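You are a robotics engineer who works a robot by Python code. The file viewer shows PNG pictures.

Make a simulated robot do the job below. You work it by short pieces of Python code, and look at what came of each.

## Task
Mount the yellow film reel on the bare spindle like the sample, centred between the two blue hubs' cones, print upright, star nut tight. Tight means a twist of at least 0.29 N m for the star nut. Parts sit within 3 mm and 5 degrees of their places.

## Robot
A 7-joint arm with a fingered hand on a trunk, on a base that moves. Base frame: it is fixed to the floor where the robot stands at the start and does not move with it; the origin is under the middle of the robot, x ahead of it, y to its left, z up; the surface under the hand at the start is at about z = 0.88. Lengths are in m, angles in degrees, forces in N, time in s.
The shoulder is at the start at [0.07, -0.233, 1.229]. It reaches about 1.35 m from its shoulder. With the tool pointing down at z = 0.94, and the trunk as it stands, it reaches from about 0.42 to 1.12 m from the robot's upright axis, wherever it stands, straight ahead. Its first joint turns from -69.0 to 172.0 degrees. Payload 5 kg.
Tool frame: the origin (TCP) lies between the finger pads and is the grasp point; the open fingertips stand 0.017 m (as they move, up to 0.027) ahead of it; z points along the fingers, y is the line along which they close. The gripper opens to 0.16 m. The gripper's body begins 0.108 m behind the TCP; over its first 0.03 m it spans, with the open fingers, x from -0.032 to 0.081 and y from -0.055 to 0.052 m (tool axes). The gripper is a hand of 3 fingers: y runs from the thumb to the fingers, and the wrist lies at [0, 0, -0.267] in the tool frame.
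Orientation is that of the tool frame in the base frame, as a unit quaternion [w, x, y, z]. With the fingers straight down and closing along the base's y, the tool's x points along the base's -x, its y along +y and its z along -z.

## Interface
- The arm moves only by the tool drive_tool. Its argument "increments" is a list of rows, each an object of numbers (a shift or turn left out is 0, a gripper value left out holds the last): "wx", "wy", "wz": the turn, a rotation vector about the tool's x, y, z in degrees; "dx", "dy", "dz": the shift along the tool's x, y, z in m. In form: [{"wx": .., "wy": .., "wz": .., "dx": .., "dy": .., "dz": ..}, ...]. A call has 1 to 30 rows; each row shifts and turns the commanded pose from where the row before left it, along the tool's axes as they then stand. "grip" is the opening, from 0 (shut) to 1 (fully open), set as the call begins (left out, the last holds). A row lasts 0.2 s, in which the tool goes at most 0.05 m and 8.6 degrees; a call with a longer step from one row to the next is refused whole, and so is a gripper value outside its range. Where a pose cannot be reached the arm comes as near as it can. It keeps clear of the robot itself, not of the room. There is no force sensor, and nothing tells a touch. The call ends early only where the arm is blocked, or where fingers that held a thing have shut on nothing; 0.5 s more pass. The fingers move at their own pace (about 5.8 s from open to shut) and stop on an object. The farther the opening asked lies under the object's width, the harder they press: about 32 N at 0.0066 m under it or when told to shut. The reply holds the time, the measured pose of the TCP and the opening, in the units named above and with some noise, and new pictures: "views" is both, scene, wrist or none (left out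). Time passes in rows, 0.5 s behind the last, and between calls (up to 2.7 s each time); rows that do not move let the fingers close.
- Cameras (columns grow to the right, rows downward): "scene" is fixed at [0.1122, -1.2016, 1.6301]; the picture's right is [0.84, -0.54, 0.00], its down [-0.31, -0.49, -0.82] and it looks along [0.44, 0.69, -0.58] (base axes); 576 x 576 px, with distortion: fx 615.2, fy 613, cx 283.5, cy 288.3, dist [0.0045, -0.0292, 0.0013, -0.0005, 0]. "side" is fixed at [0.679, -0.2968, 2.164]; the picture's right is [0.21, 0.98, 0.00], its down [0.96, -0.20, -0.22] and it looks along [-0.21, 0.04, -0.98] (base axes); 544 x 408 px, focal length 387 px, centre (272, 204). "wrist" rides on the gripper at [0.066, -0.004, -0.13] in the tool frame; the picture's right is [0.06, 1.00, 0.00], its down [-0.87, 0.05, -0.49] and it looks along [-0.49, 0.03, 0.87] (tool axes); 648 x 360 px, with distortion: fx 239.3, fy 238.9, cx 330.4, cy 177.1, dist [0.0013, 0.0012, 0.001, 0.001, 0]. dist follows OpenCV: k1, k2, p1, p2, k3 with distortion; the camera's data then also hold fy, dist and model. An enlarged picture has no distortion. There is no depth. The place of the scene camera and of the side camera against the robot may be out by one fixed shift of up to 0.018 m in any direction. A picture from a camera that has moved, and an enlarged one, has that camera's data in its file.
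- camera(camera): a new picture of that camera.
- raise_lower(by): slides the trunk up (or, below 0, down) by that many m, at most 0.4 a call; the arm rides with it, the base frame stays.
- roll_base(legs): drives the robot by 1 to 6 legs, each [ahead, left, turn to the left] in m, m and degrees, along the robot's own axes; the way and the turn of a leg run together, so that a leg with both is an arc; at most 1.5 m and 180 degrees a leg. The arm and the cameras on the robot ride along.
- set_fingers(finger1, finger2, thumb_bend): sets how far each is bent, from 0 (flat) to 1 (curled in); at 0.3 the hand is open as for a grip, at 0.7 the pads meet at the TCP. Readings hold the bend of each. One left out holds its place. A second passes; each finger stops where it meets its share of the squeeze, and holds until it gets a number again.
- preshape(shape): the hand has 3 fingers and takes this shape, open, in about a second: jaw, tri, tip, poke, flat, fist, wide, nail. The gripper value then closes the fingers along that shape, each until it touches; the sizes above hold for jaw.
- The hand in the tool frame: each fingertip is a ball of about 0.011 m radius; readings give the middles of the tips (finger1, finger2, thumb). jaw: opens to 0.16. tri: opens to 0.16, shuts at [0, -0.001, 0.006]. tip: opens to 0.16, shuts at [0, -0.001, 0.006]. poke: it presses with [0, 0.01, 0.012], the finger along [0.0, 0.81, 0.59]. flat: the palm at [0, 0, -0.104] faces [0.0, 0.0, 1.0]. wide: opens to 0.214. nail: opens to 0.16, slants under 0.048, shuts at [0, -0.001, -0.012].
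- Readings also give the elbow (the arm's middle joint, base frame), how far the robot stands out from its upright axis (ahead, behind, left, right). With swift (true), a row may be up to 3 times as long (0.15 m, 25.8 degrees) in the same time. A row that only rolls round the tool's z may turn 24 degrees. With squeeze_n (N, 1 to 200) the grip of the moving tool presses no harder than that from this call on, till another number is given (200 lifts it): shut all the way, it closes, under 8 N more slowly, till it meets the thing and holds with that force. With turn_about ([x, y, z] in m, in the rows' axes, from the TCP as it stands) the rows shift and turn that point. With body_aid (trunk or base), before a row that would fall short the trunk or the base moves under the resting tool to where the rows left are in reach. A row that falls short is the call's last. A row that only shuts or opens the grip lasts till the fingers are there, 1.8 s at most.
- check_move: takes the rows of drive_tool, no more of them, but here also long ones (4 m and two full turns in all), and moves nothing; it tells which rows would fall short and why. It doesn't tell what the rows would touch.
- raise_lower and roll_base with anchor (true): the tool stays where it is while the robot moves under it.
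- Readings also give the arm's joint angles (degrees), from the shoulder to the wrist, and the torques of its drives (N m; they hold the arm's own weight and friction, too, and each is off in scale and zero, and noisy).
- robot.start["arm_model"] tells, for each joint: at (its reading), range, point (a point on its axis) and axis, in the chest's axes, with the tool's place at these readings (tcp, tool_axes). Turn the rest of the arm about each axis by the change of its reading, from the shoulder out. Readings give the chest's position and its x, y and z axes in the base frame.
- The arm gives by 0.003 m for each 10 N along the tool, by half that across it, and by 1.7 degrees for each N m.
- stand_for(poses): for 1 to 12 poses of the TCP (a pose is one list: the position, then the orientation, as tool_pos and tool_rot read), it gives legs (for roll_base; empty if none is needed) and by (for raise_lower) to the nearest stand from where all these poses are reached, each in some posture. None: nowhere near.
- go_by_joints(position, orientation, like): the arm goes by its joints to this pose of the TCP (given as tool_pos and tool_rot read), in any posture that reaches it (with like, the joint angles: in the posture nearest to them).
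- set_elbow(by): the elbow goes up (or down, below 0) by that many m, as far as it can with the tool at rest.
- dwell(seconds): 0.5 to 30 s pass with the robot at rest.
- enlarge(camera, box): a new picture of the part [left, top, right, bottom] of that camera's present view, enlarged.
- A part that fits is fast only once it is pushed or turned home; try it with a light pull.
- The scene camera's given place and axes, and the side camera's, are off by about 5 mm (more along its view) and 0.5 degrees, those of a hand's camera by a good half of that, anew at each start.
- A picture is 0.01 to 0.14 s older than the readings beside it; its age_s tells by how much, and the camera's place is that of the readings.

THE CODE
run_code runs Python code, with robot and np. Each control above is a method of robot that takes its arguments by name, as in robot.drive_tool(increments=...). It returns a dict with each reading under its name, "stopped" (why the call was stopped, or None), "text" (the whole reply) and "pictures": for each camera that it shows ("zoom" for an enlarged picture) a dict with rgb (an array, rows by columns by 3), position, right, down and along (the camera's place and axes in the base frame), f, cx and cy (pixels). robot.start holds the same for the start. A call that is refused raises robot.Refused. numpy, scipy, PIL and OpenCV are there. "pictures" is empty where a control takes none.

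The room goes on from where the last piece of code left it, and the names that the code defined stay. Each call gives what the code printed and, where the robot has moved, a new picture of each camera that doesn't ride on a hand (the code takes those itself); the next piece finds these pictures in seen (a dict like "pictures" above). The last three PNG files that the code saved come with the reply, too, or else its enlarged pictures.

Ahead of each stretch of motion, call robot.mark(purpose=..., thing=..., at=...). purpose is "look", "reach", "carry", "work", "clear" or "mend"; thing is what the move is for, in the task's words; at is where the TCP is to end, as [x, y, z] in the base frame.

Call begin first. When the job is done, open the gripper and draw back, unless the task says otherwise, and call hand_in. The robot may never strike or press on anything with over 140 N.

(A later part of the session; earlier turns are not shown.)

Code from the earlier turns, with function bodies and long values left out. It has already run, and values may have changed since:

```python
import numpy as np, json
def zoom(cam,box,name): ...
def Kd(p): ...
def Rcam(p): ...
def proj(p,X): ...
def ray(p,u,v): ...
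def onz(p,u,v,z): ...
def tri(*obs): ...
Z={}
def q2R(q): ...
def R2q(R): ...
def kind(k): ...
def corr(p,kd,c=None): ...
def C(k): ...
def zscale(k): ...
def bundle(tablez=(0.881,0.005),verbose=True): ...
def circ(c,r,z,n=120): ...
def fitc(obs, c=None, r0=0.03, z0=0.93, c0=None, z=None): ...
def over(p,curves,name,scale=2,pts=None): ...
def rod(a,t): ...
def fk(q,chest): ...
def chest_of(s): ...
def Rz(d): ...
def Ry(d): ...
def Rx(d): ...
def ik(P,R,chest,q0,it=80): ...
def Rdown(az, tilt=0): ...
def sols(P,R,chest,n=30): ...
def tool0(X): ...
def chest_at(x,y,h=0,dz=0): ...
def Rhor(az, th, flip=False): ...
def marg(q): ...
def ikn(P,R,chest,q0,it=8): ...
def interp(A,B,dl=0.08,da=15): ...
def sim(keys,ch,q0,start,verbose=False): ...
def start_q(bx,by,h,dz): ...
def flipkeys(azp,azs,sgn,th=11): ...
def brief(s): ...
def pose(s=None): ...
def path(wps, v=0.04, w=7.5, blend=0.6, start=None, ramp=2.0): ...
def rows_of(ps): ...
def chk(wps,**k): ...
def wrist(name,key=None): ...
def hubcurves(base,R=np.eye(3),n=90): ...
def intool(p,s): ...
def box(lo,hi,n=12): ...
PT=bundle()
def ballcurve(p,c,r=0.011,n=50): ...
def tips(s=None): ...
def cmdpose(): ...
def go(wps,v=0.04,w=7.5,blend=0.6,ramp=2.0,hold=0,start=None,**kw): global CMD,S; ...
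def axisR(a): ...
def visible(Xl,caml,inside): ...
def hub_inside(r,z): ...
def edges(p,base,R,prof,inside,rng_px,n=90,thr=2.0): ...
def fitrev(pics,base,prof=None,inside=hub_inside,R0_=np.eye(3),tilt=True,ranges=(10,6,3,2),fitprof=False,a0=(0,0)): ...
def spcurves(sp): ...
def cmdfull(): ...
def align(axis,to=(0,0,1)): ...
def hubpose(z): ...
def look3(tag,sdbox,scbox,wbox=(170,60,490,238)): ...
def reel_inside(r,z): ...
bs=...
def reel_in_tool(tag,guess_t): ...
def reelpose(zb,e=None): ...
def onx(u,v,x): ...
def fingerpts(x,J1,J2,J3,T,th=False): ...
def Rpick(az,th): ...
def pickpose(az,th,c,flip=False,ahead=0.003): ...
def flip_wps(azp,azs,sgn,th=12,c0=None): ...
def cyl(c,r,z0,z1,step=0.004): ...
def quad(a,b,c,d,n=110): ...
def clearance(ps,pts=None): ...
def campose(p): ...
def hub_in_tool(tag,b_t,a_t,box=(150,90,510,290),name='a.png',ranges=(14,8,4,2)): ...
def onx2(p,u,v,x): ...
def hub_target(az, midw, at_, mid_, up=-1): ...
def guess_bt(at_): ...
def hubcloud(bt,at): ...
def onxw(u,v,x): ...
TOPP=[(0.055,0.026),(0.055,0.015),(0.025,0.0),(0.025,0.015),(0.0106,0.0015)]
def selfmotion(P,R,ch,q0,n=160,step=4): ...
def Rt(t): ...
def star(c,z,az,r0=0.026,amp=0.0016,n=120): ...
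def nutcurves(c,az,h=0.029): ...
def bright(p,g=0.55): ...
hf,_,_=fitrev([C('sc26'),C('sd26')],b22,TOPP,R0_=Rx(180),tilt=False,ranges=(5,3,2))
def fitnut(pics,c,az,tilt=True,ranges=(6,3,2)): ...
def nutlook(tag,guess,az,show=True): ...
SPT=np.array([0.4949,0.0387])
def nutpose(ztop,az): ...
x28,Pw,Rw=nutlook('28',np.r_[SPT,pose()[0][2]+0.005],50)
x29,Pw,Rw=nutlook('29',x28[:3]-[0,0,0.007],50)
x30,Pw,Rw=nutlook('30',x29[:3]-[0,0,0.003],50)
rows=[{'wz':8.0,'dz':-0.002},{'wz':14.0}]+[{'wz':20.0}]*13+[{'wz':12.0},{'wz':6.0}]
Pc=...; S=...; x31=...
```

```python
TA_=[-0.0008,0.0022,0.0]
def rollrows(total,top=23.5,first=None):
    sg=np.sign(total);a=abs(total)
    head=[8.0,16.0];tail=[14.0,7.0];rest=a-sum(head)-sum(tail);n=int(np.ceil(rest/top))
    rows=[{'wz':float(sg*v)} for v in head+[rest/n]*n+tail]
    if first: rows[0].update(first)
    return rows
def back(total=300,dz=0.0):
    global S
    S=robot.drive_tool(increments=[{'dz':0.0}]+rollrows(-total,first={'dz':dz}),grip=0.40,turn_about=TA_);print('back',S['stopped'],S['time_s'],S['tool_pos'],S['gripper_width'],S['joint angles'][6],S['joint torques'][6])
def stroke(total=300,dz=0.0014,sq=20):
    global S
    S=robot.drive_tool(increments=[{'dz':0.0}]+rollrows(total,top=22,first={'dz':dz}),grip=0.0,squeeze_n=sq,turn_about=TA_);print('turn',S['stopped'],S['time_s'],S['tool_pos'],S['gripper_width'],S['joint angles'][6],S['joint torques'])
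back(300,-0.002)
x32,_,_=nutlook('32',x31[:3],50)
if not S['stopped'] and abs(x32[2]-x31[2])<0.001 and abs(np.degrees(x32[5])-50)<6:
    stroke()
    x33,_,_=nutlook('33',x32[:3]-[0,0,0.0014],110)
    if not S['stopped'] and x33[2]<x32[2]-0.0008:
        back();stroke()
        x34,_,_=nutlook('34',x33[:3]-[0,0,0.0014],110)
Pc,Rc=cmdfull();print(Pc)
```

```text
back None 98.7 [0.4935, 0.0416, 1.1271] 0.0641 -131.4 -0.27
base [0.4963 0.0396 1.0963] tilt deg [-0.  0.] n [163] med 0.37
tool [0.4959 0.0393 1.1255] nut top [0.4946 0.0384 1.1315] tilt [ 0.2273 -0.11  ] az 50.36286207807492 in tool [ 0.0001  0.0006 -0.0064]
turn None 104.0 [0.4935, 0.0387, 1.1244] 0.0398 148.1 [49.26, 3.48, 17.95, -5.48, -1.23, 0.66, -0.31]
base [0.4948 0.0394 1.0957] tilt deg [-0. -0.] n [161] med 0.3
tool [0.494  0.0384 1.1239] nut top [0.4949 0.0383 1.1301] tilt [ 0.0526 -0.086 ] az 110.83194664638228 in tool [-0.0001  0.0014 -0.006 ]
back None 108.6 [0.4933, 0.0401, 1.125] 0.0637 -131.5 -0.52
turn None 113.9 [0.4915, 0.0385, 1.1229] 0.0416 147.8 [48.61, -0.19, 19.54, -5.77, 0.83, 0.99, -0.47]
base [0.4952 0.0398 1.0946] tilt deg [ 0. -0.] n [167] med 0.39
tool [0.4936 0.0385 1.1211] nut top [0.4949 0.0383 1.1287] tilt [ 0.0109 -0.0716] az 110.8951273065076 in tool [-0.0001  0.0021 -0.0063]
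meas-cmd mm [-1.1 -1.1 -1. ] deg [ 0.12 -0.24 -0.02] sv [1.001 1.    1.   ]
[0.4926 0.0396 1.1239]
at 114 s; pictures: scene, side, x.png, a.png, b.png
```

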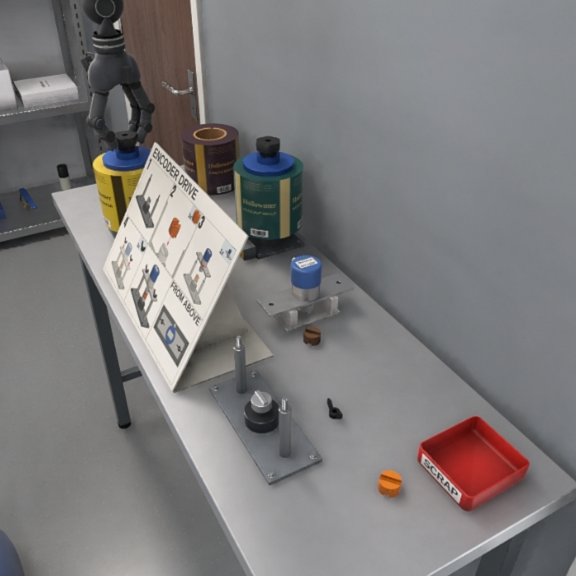

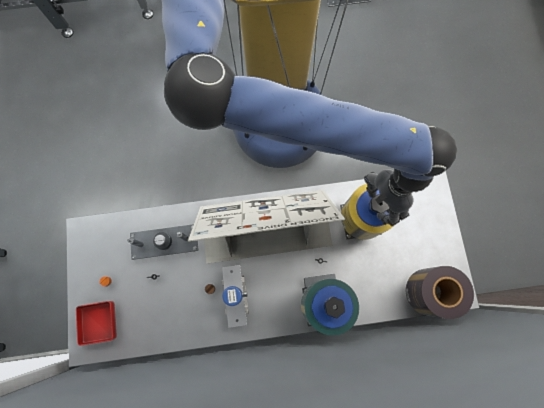

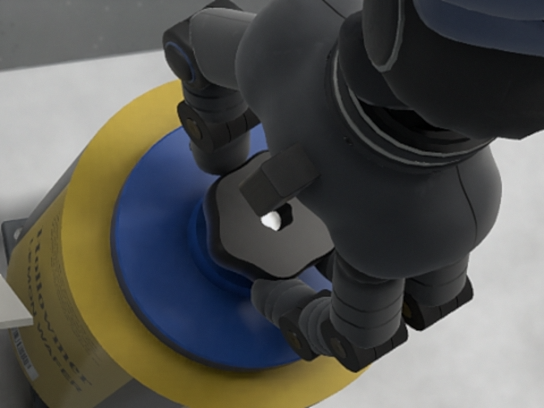

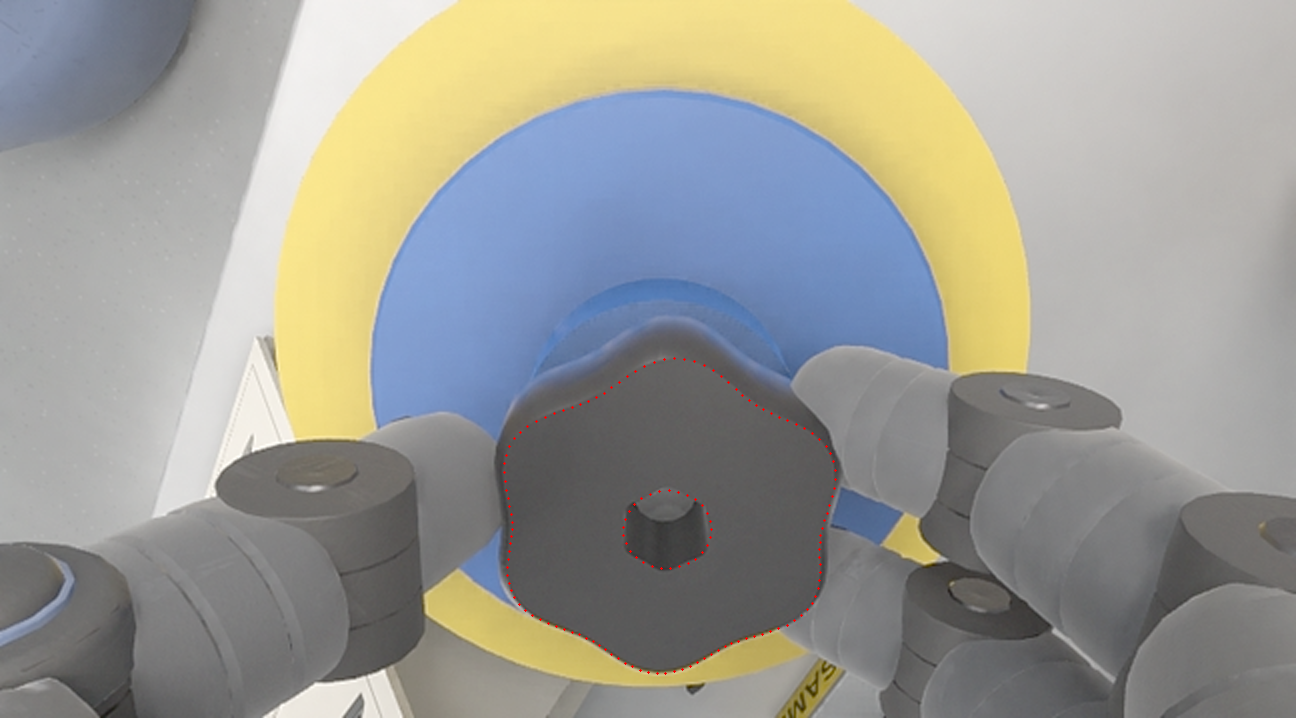

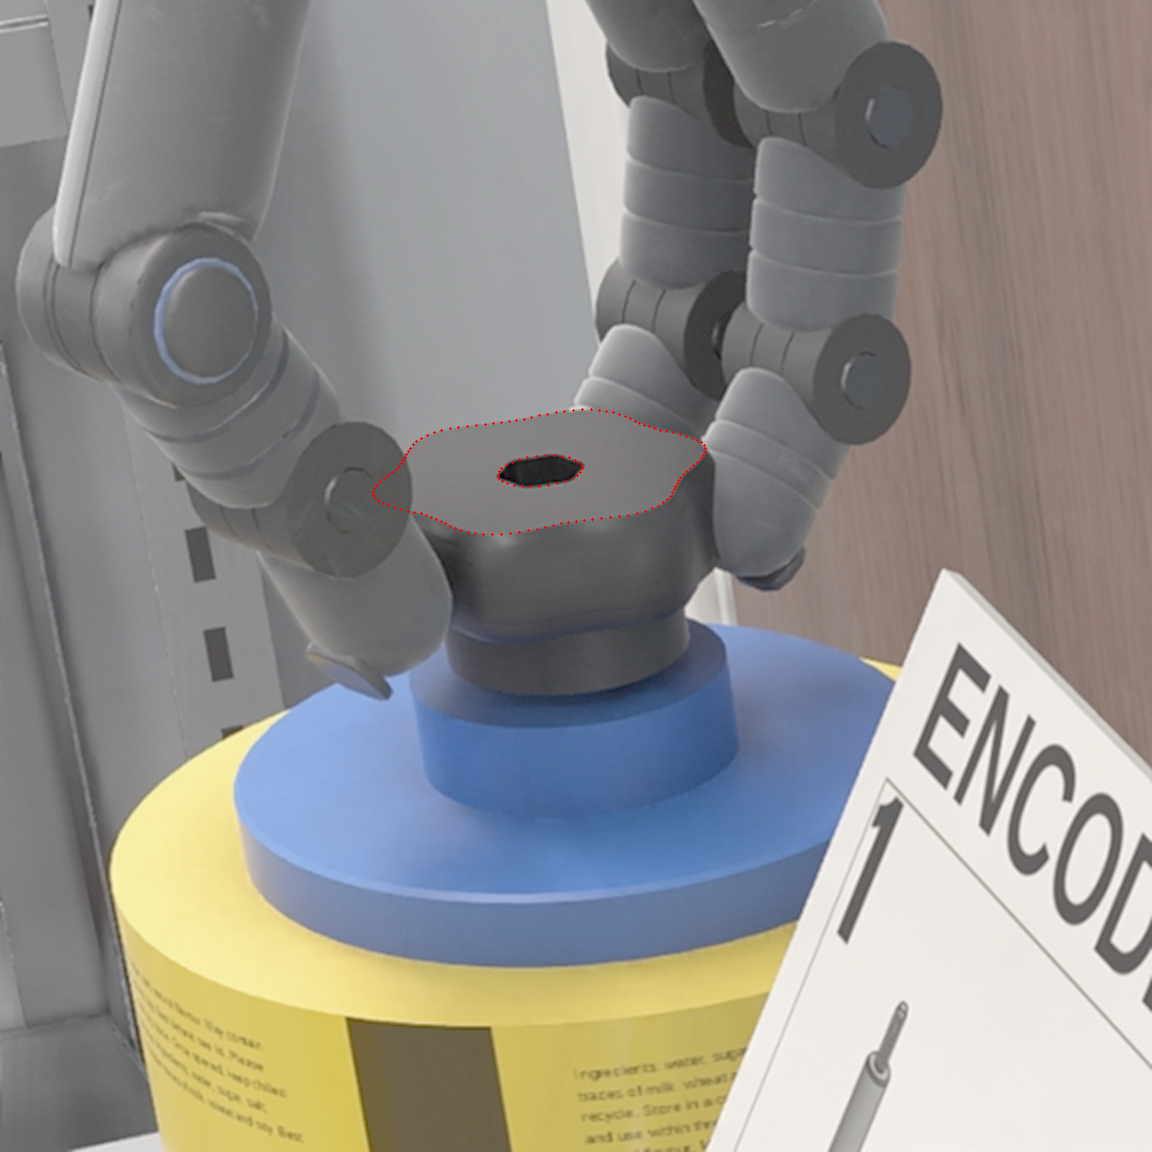

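```python
back();stroke()
x35,_,_=nutlook('35',x34[:3]-[0,0,0.0014],110)
xs=fitnut([C('sc_samp'),C('sd_hubB')],PT['snut'],-4,tilt=False);print('sample nut',xs[:3],np.degrees(xs[5]))
hs,_,_=fitrev([C('sc_samp'),C('sd_hubB')],bs,TOPP[:4],R0_=Rx(180),tilt=False,ranges=(3,2))
print('sample nut over hub',xs[2]-hs[2],'ours',x35[2]-hf[2])
Z['sc35b']=zoom('scene',[108,130,148,170],'x.png');over(bright(C('sc35b')),[circ(x35[:2],0.019,x35[2]-0.030,40),circ(hf,0.025,hf[2],40)],'a.png')
Z['sc35s']=zoom('scene',[248,130,290,172],'x.png');over(bright(C('sc35s')),[circ(xs[:2],0.019,xs[2]-0.030,40),circ(hs,0.025,hs[2],40)],'b.png')
```

```text
back None 118.5 [0.4951, 0.0424, 1.1247] 0.0635 -131.7 -0.29
turn None 123.3 [0.4929, 0.0382, 1.1226] 0.0413 148.1 [49.5, -0.42, 20.39, -3.29, 0.72, 1.4, -0.35]
base [0.496  0.0402 1.0947] tilt deg [-0. -0.] n [167] med 0.36
tool [0.4944 0.039  1.1206] nut top [0.4949 0.0382 1.1273] tilt [-0.0072  0.0018] az 111.24227827449371 in tool [-0.0004  0.002  -0.0055]
sample nut [ 0.7385 -0.1479  1.125 ] -4.3188948876986
base [ 0.7377 -0.1486  1.0948] tilt deg [-0. -0.] n [247, 189] med 0.76
sample nut over hub 0.030183353137324342 ours 0.0313768910166039
at 123 s; pictures: scene, side, a.png, x.png, b.png
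```

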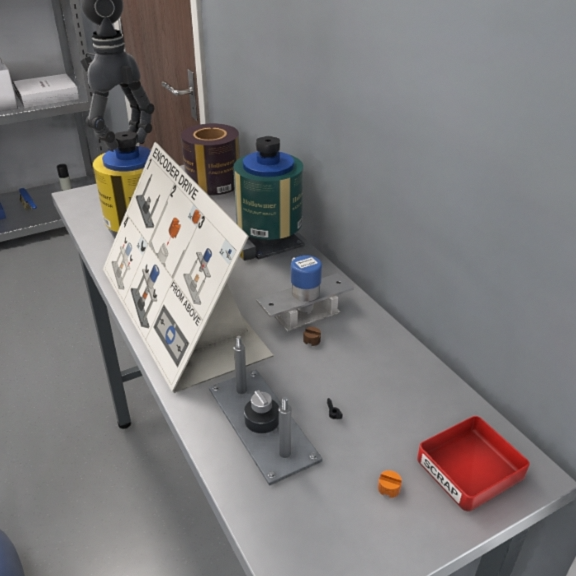

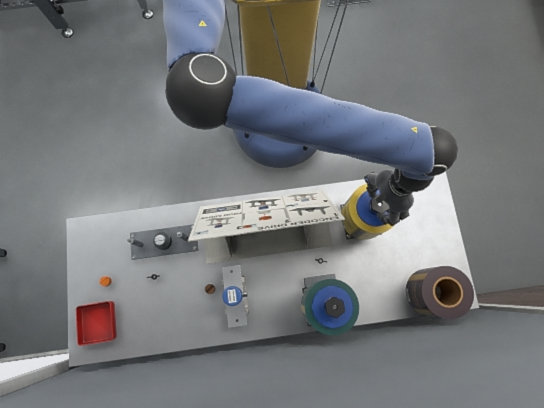

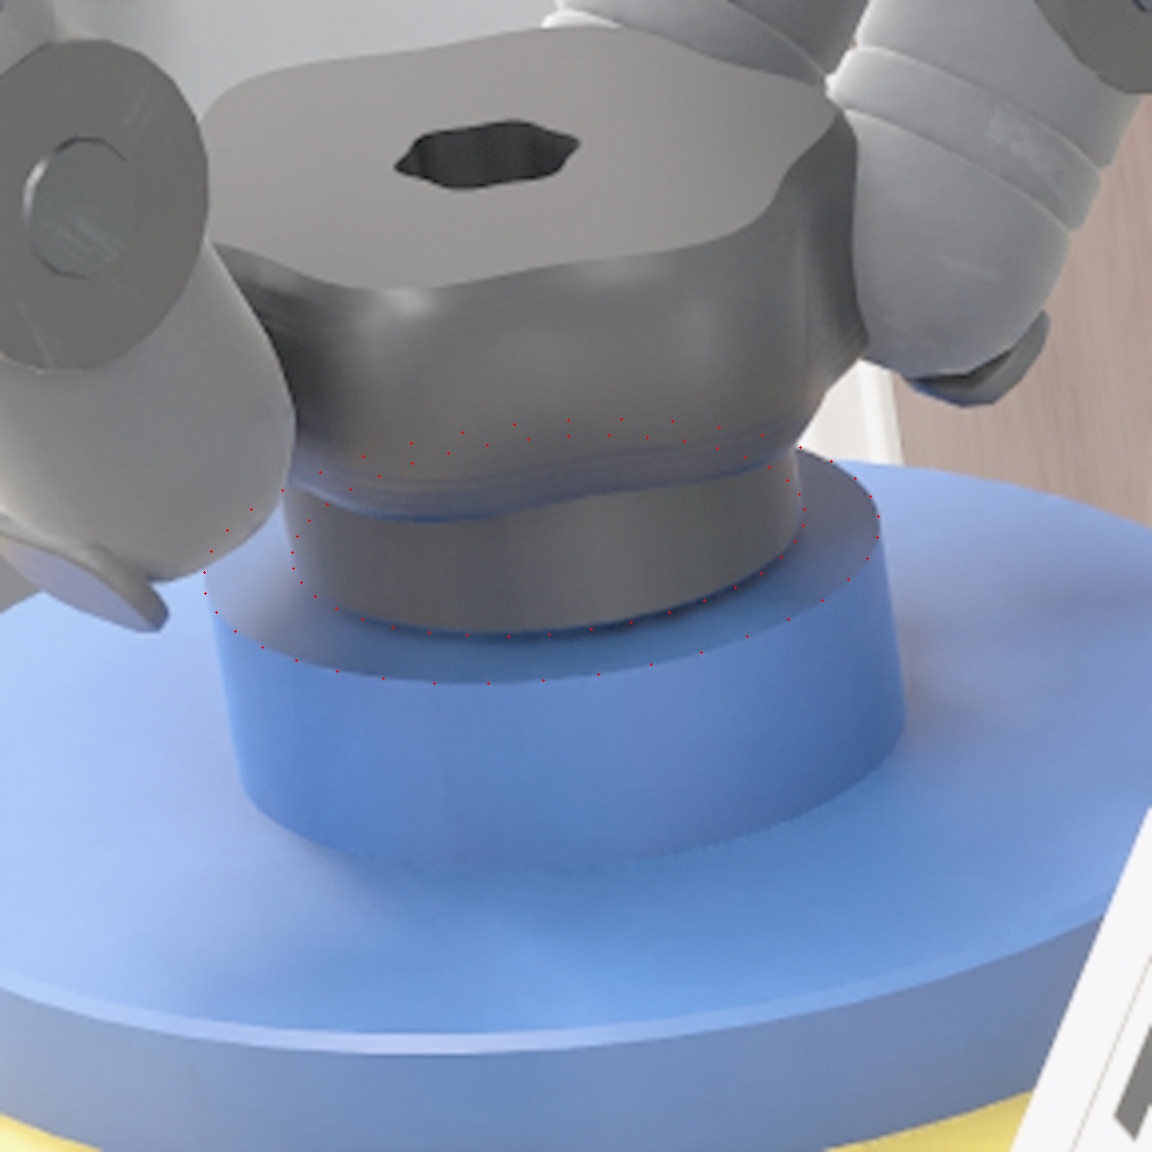

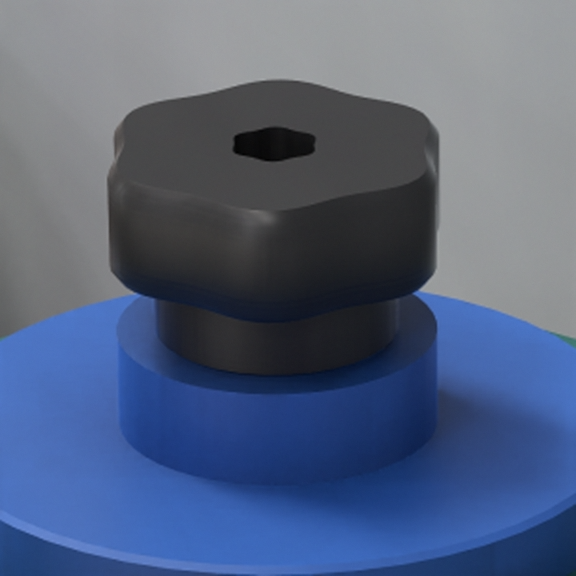

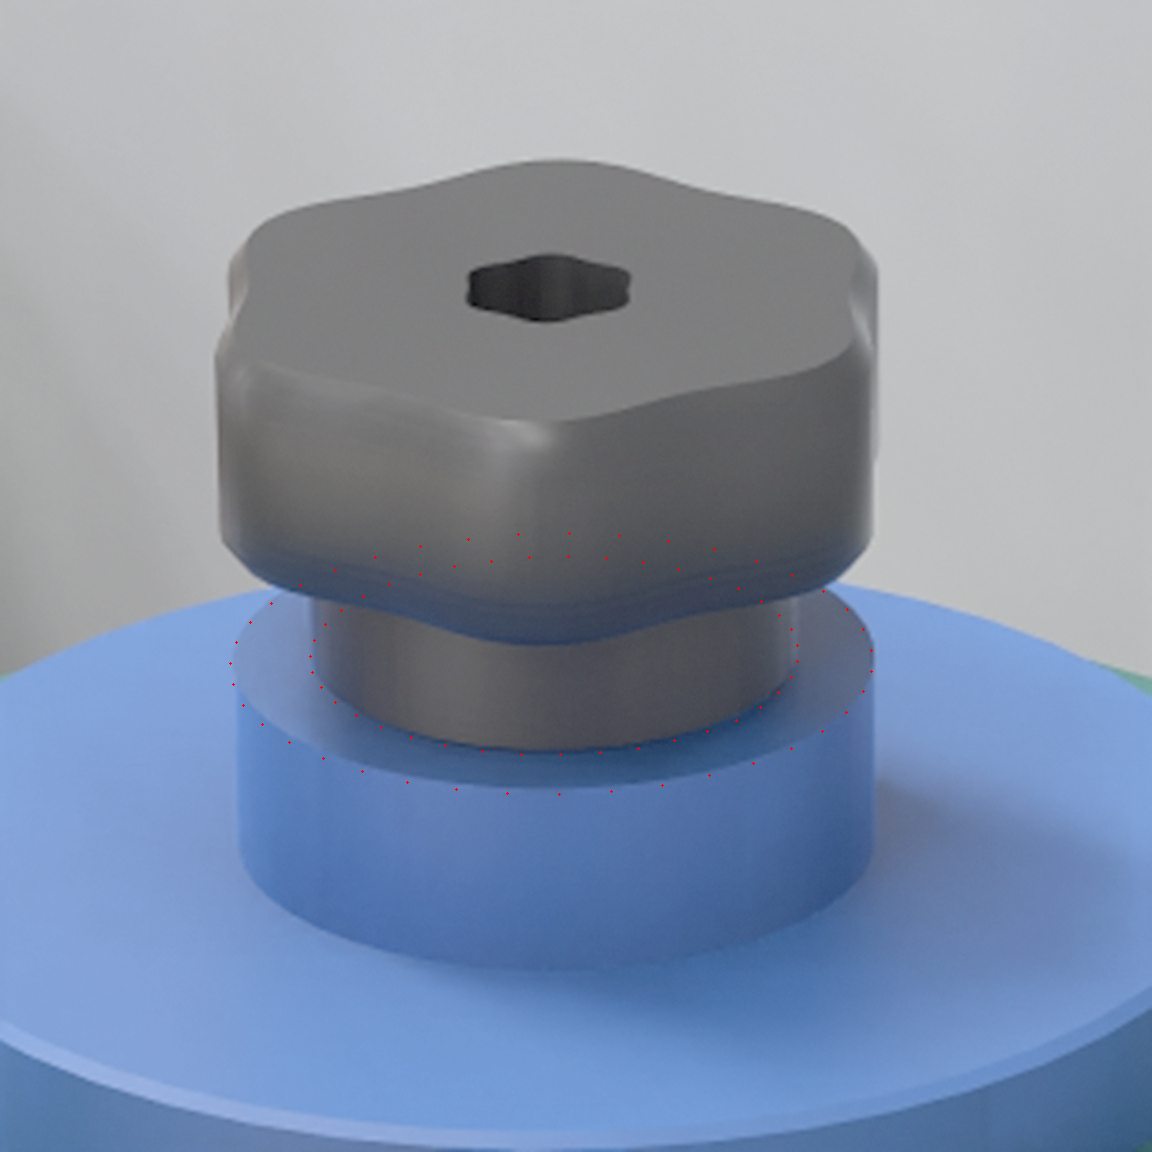

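```python
def toolaz(R=None):
    R=pose()[1] if R is None else R
    return np.degrees(np.arctan2(R[1,0],R[0,0]))%360
back();az0=toolaz();print(az0)
stroke(216,dz=0.0016)
done=216;LOG=[]
def logit():
    lag=((toolaz()-(az0-done))+180)%360-180
    LOG.append((done,round(S['joint torques'][6]+0.39,2),round(lag,2),S['gripper_width'],S['joint angles'][6]));print(LOG[-1],S['stopped'])
logit()
while done<312 and abs(LOG[-1][1])<0.3 and LOG[-1][2]<0.8 and not S['stopped']:
    S=robot.drive_tool(increments=[{'wz':6.0}]*2,turn_about=TA_);done+=12;logit()
x36,Pw,Rw=nutlook('36',x35[:3]-[0,0,0.0013],toolaz()+1.5);print('tool az',toolaz(),toolaz(Rw))
```

```text
back None 127.9 [0.4923, 0.0425, 1.1225] 0.0639 -131.5 -0.46
50.054483992940284
turn None 131.9 [0.4962, 0.0377, 1.1222] 0.041 64.4 [46.76, -1.8, 18.52, -3.85, -0.07, 2.02, -0.4]
(216, -0.01, np.float64(-0.16), 0.041, 64.4) None
(228, -0.16, np.float64(-0.56), 0.041, 77.5) None
(240, -0.02, np.float64(-0.5), 0.041, 88.8) None
(252, 0.04, np.float64(-0.54), 0.0411, 101.5) None
(264, 0.14, np.float64(-0.35), 0.0408, 112.6) None
(276, 0.02, np.float64(-0.47), 0.0408, 125.5) None
(288, 0.1, np.float64(-0.21), 0.0411, 136.7) None
(300, 0.38, np.float64(0.21), 0.0395, 148.9) None
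base [0.4953 0.0403 1.0951] tilt deg [ 0. -0.] n [167] med 0.43
tool [0.4932 0.0412 1.1195] nut top [0.4949 0.0382 1.1258] tilt [-0.1303  0.0087] az 119.49208691187592 in tool [-0.0025  0.0018 -0.0055]
tool az 110.26932645447502 110.27513331234807
at 137 s; pictures: scene, side, x.png, a.png, b.png
```

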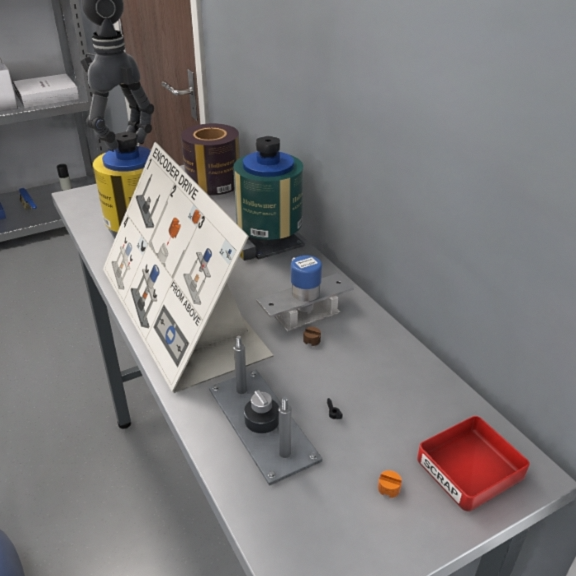

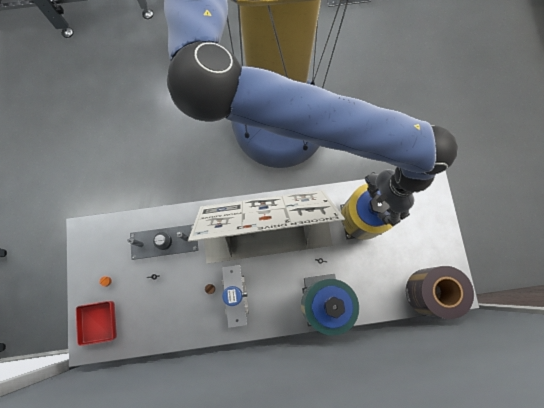

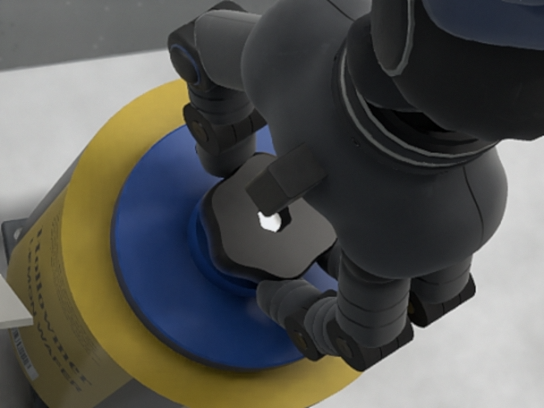

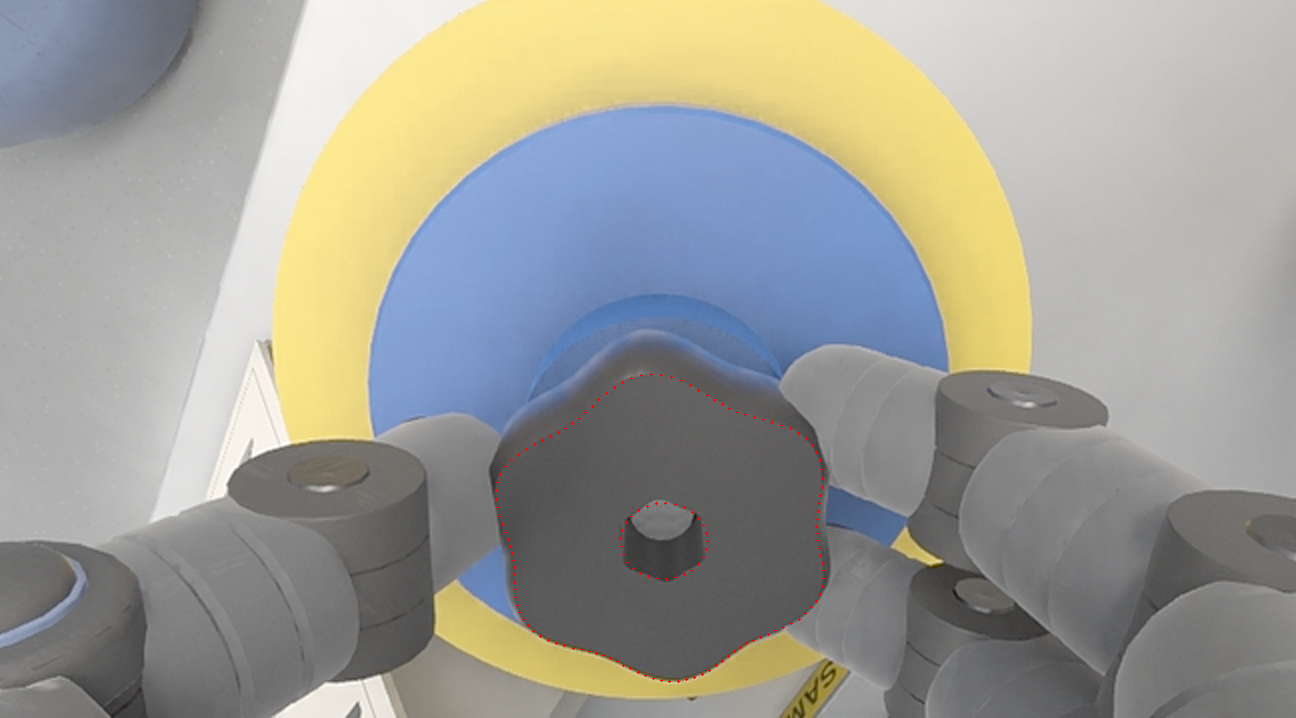

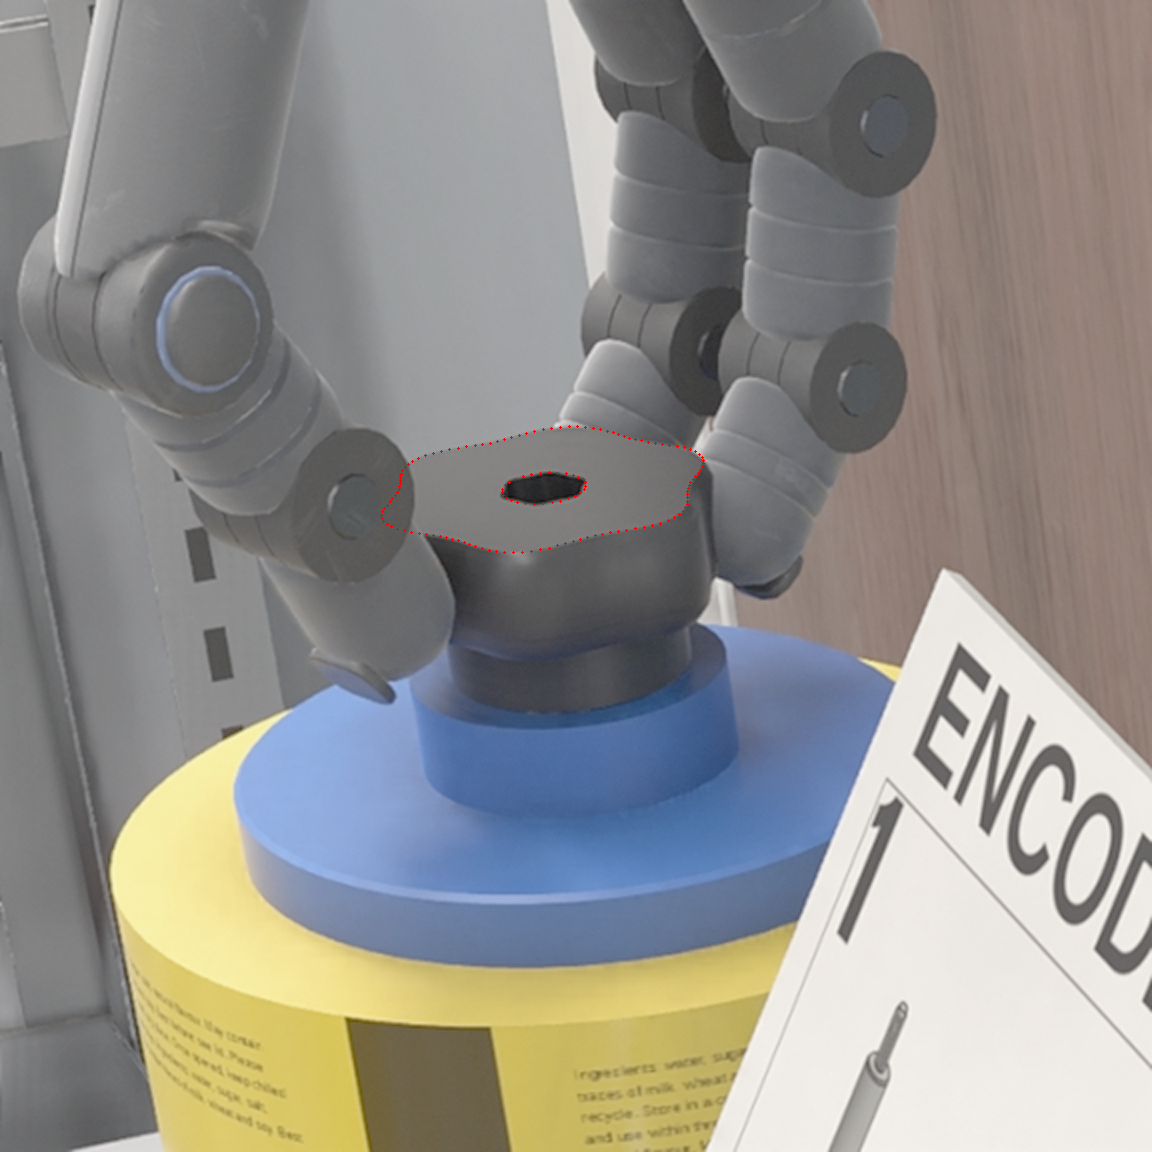

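```python
S=robot.drive_tool(increments=[{'wz':2.0}]*4,turn_about=TA_,squeeze_n=30);done+=8;logit()
x37,Pw,Rw=nutlook('37',x36[:3],np.degrees(x36[5])-3);print('tool az',toolaz(),toolaz(Rw));brief(S)
```

```text
(308, 0.23, np.float64(0.45), 0.04, 156.4) None
base [0.4939 0.0406 1.0949] tilt deg [-0. -0.] n [168] med 0.44
tool [0.492  0.0421 1.1187] nut top [0.495  0.0383 1.1258] tilt [ 0.0614 -0.1258] az 113.61006170805277 in tool [-0.0027  0.0018 -0.0062]
tool az 102.50122247443416 102.59758273224088
{'stopped': None, 'time_s': 138.1, 'tool_pos': [0.4924, 0.0425, 1.1207], 'tool_rot': [-0.002, 0.626, 0.78, 0.0], 'gripper_width': 0.04, 'bend': [0.61, 0.6, 0.6], 'fingertips': [[0.015, 0.0291, 0.0061], [-0.0146, 0.0315, 0.0057], [0.0006, -0.0303, 0.0046]], 'joint angles': [100.5, 2.3, -110.6, 86.2, -70.4, 11.6, 156.4], 'joint torques': [50.87, 4.46, 15.88, -7.95, -1.81, 0.52, -0.16], 'elbow': [0.3255, -0.3354, 1.6154], 'robot x, y, heading': [-0.2766, -0.0614, -5.1]}
at 138 s; pictures: scene, side, x.png, a.png, b.png
```

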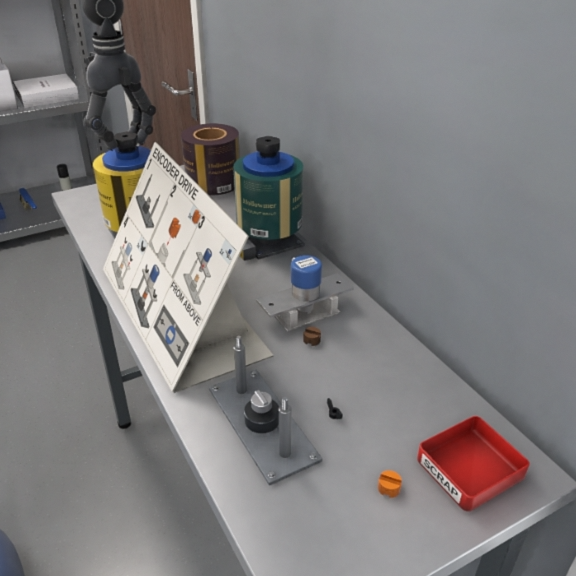

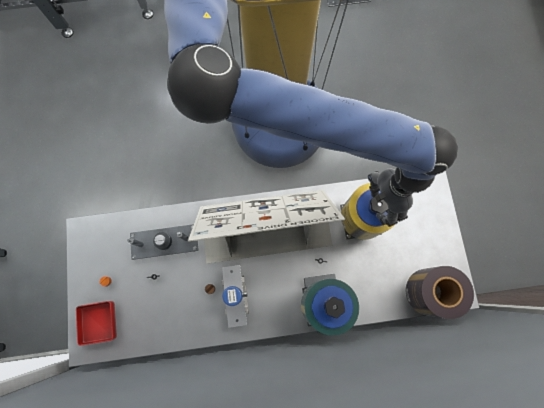

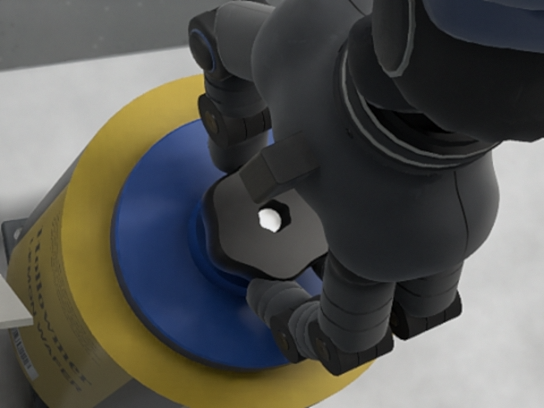

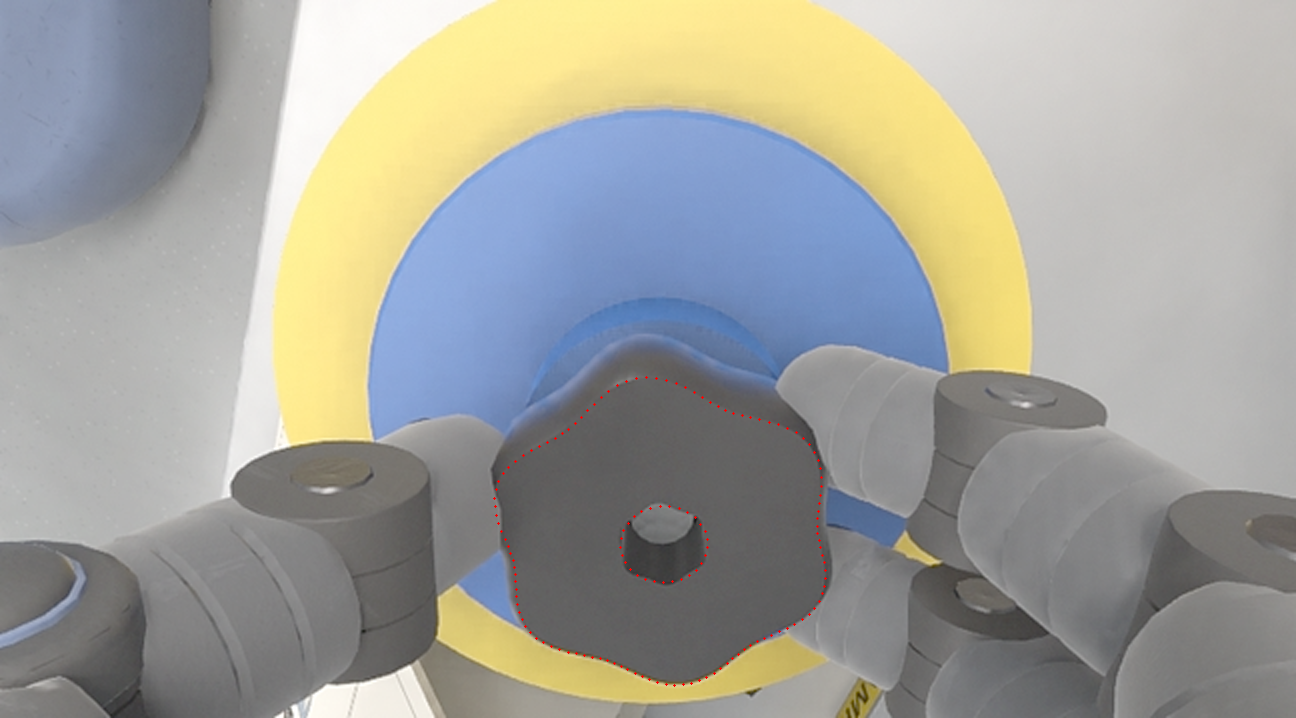

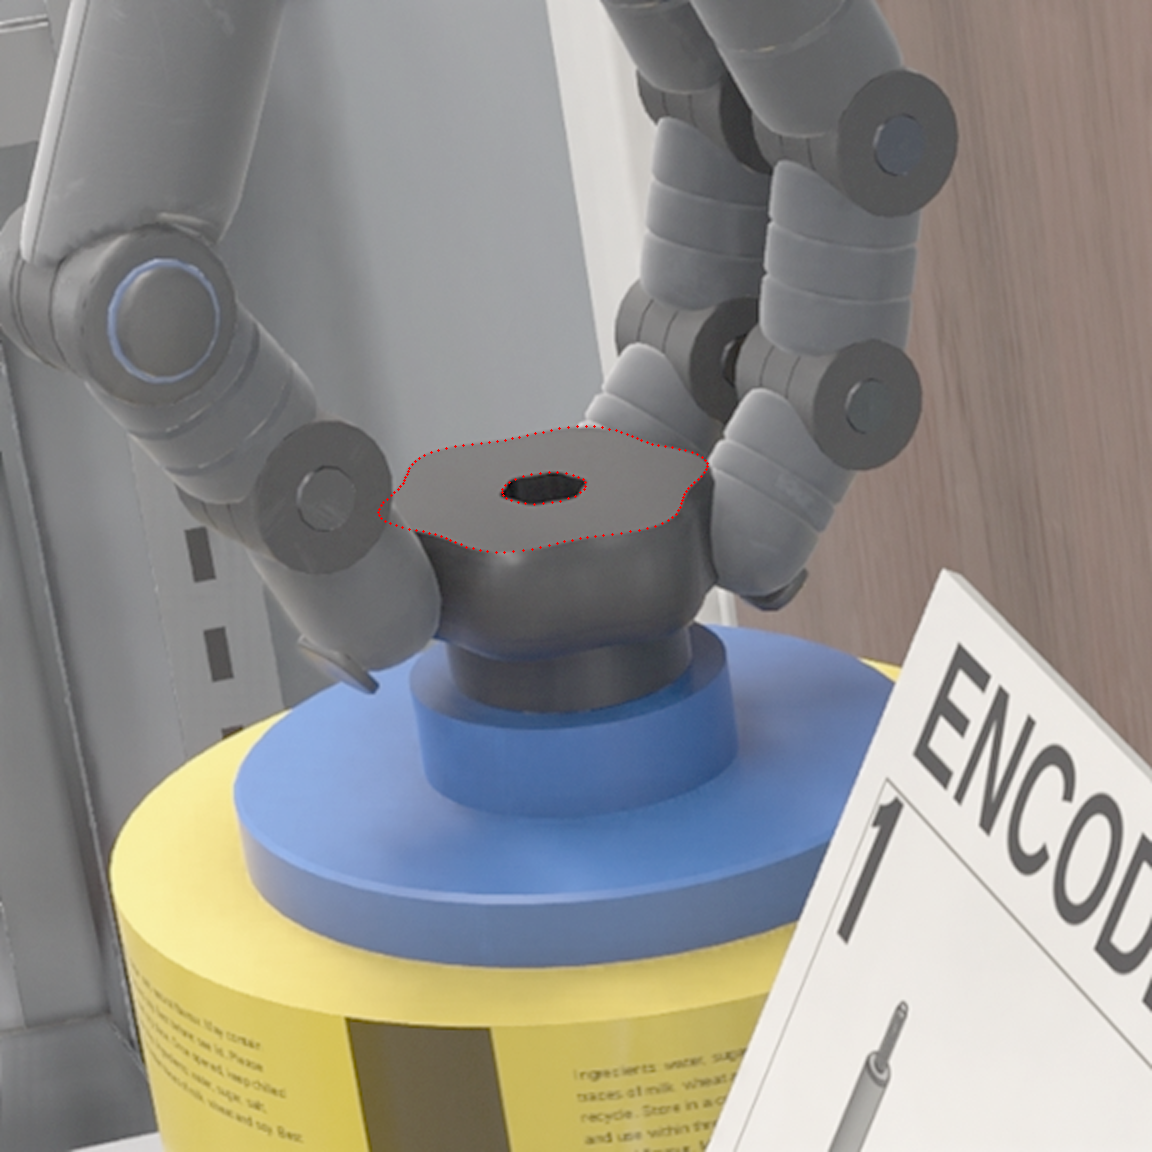

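```python
print(robot.check_move(increments=[{'wz':3.0}]*4)['text'])
S=robot.drive_tool(increments=[{'wz':3.0}]*4,turn_about=TA_);done+=12;logit()
x38,Pw,Rw=nutlook('38',x37[:3],np.degrees(x37[5])-8);print('tool az',toolaz(),toolaz(Rw))
for i in range(3):
    S=robot.dwell(seconds=0.5);logit()
Pc,Rc=cmdfull()
```

```text
every row is in reach
fingertips at the last pose, as now bent (base frame): [[0.521, 0.055, 1.115], [0.524, 0.025, 1.115], [0.462, 0.04, 1.117]]
(320, 0.61, np.float64(0.92), 0.04, 167.3) None
base [0.4943 0.0409 1.0955] tilt deg [-0. -0.] n [166] med 0.45
tool [0.493  0.0441 1.1195] nut top [0.4948 0.0382 1.1258] tilt [0.0511 0.0132] az 106.25035820639835 in tool [-0.004   0.0016 -0.0059]
tool az 90.9724078318259 90.8226236626112
(320, 0.46, np.float64(0.76), 0.04, 167.4) None
(320, 0.59, np.float64(0.76), 0.04, 167.4) None
(320, 0.51, np.float64(0.76), 0.0397, 167.3) None
meas-cmd mm [-0.1  4.2 -0.7] deg [0.1  0.2  0.92] sv [1.001 1.    0.999]
at 141 s; pictures: scene, side, x.png, a.png, b.png
```

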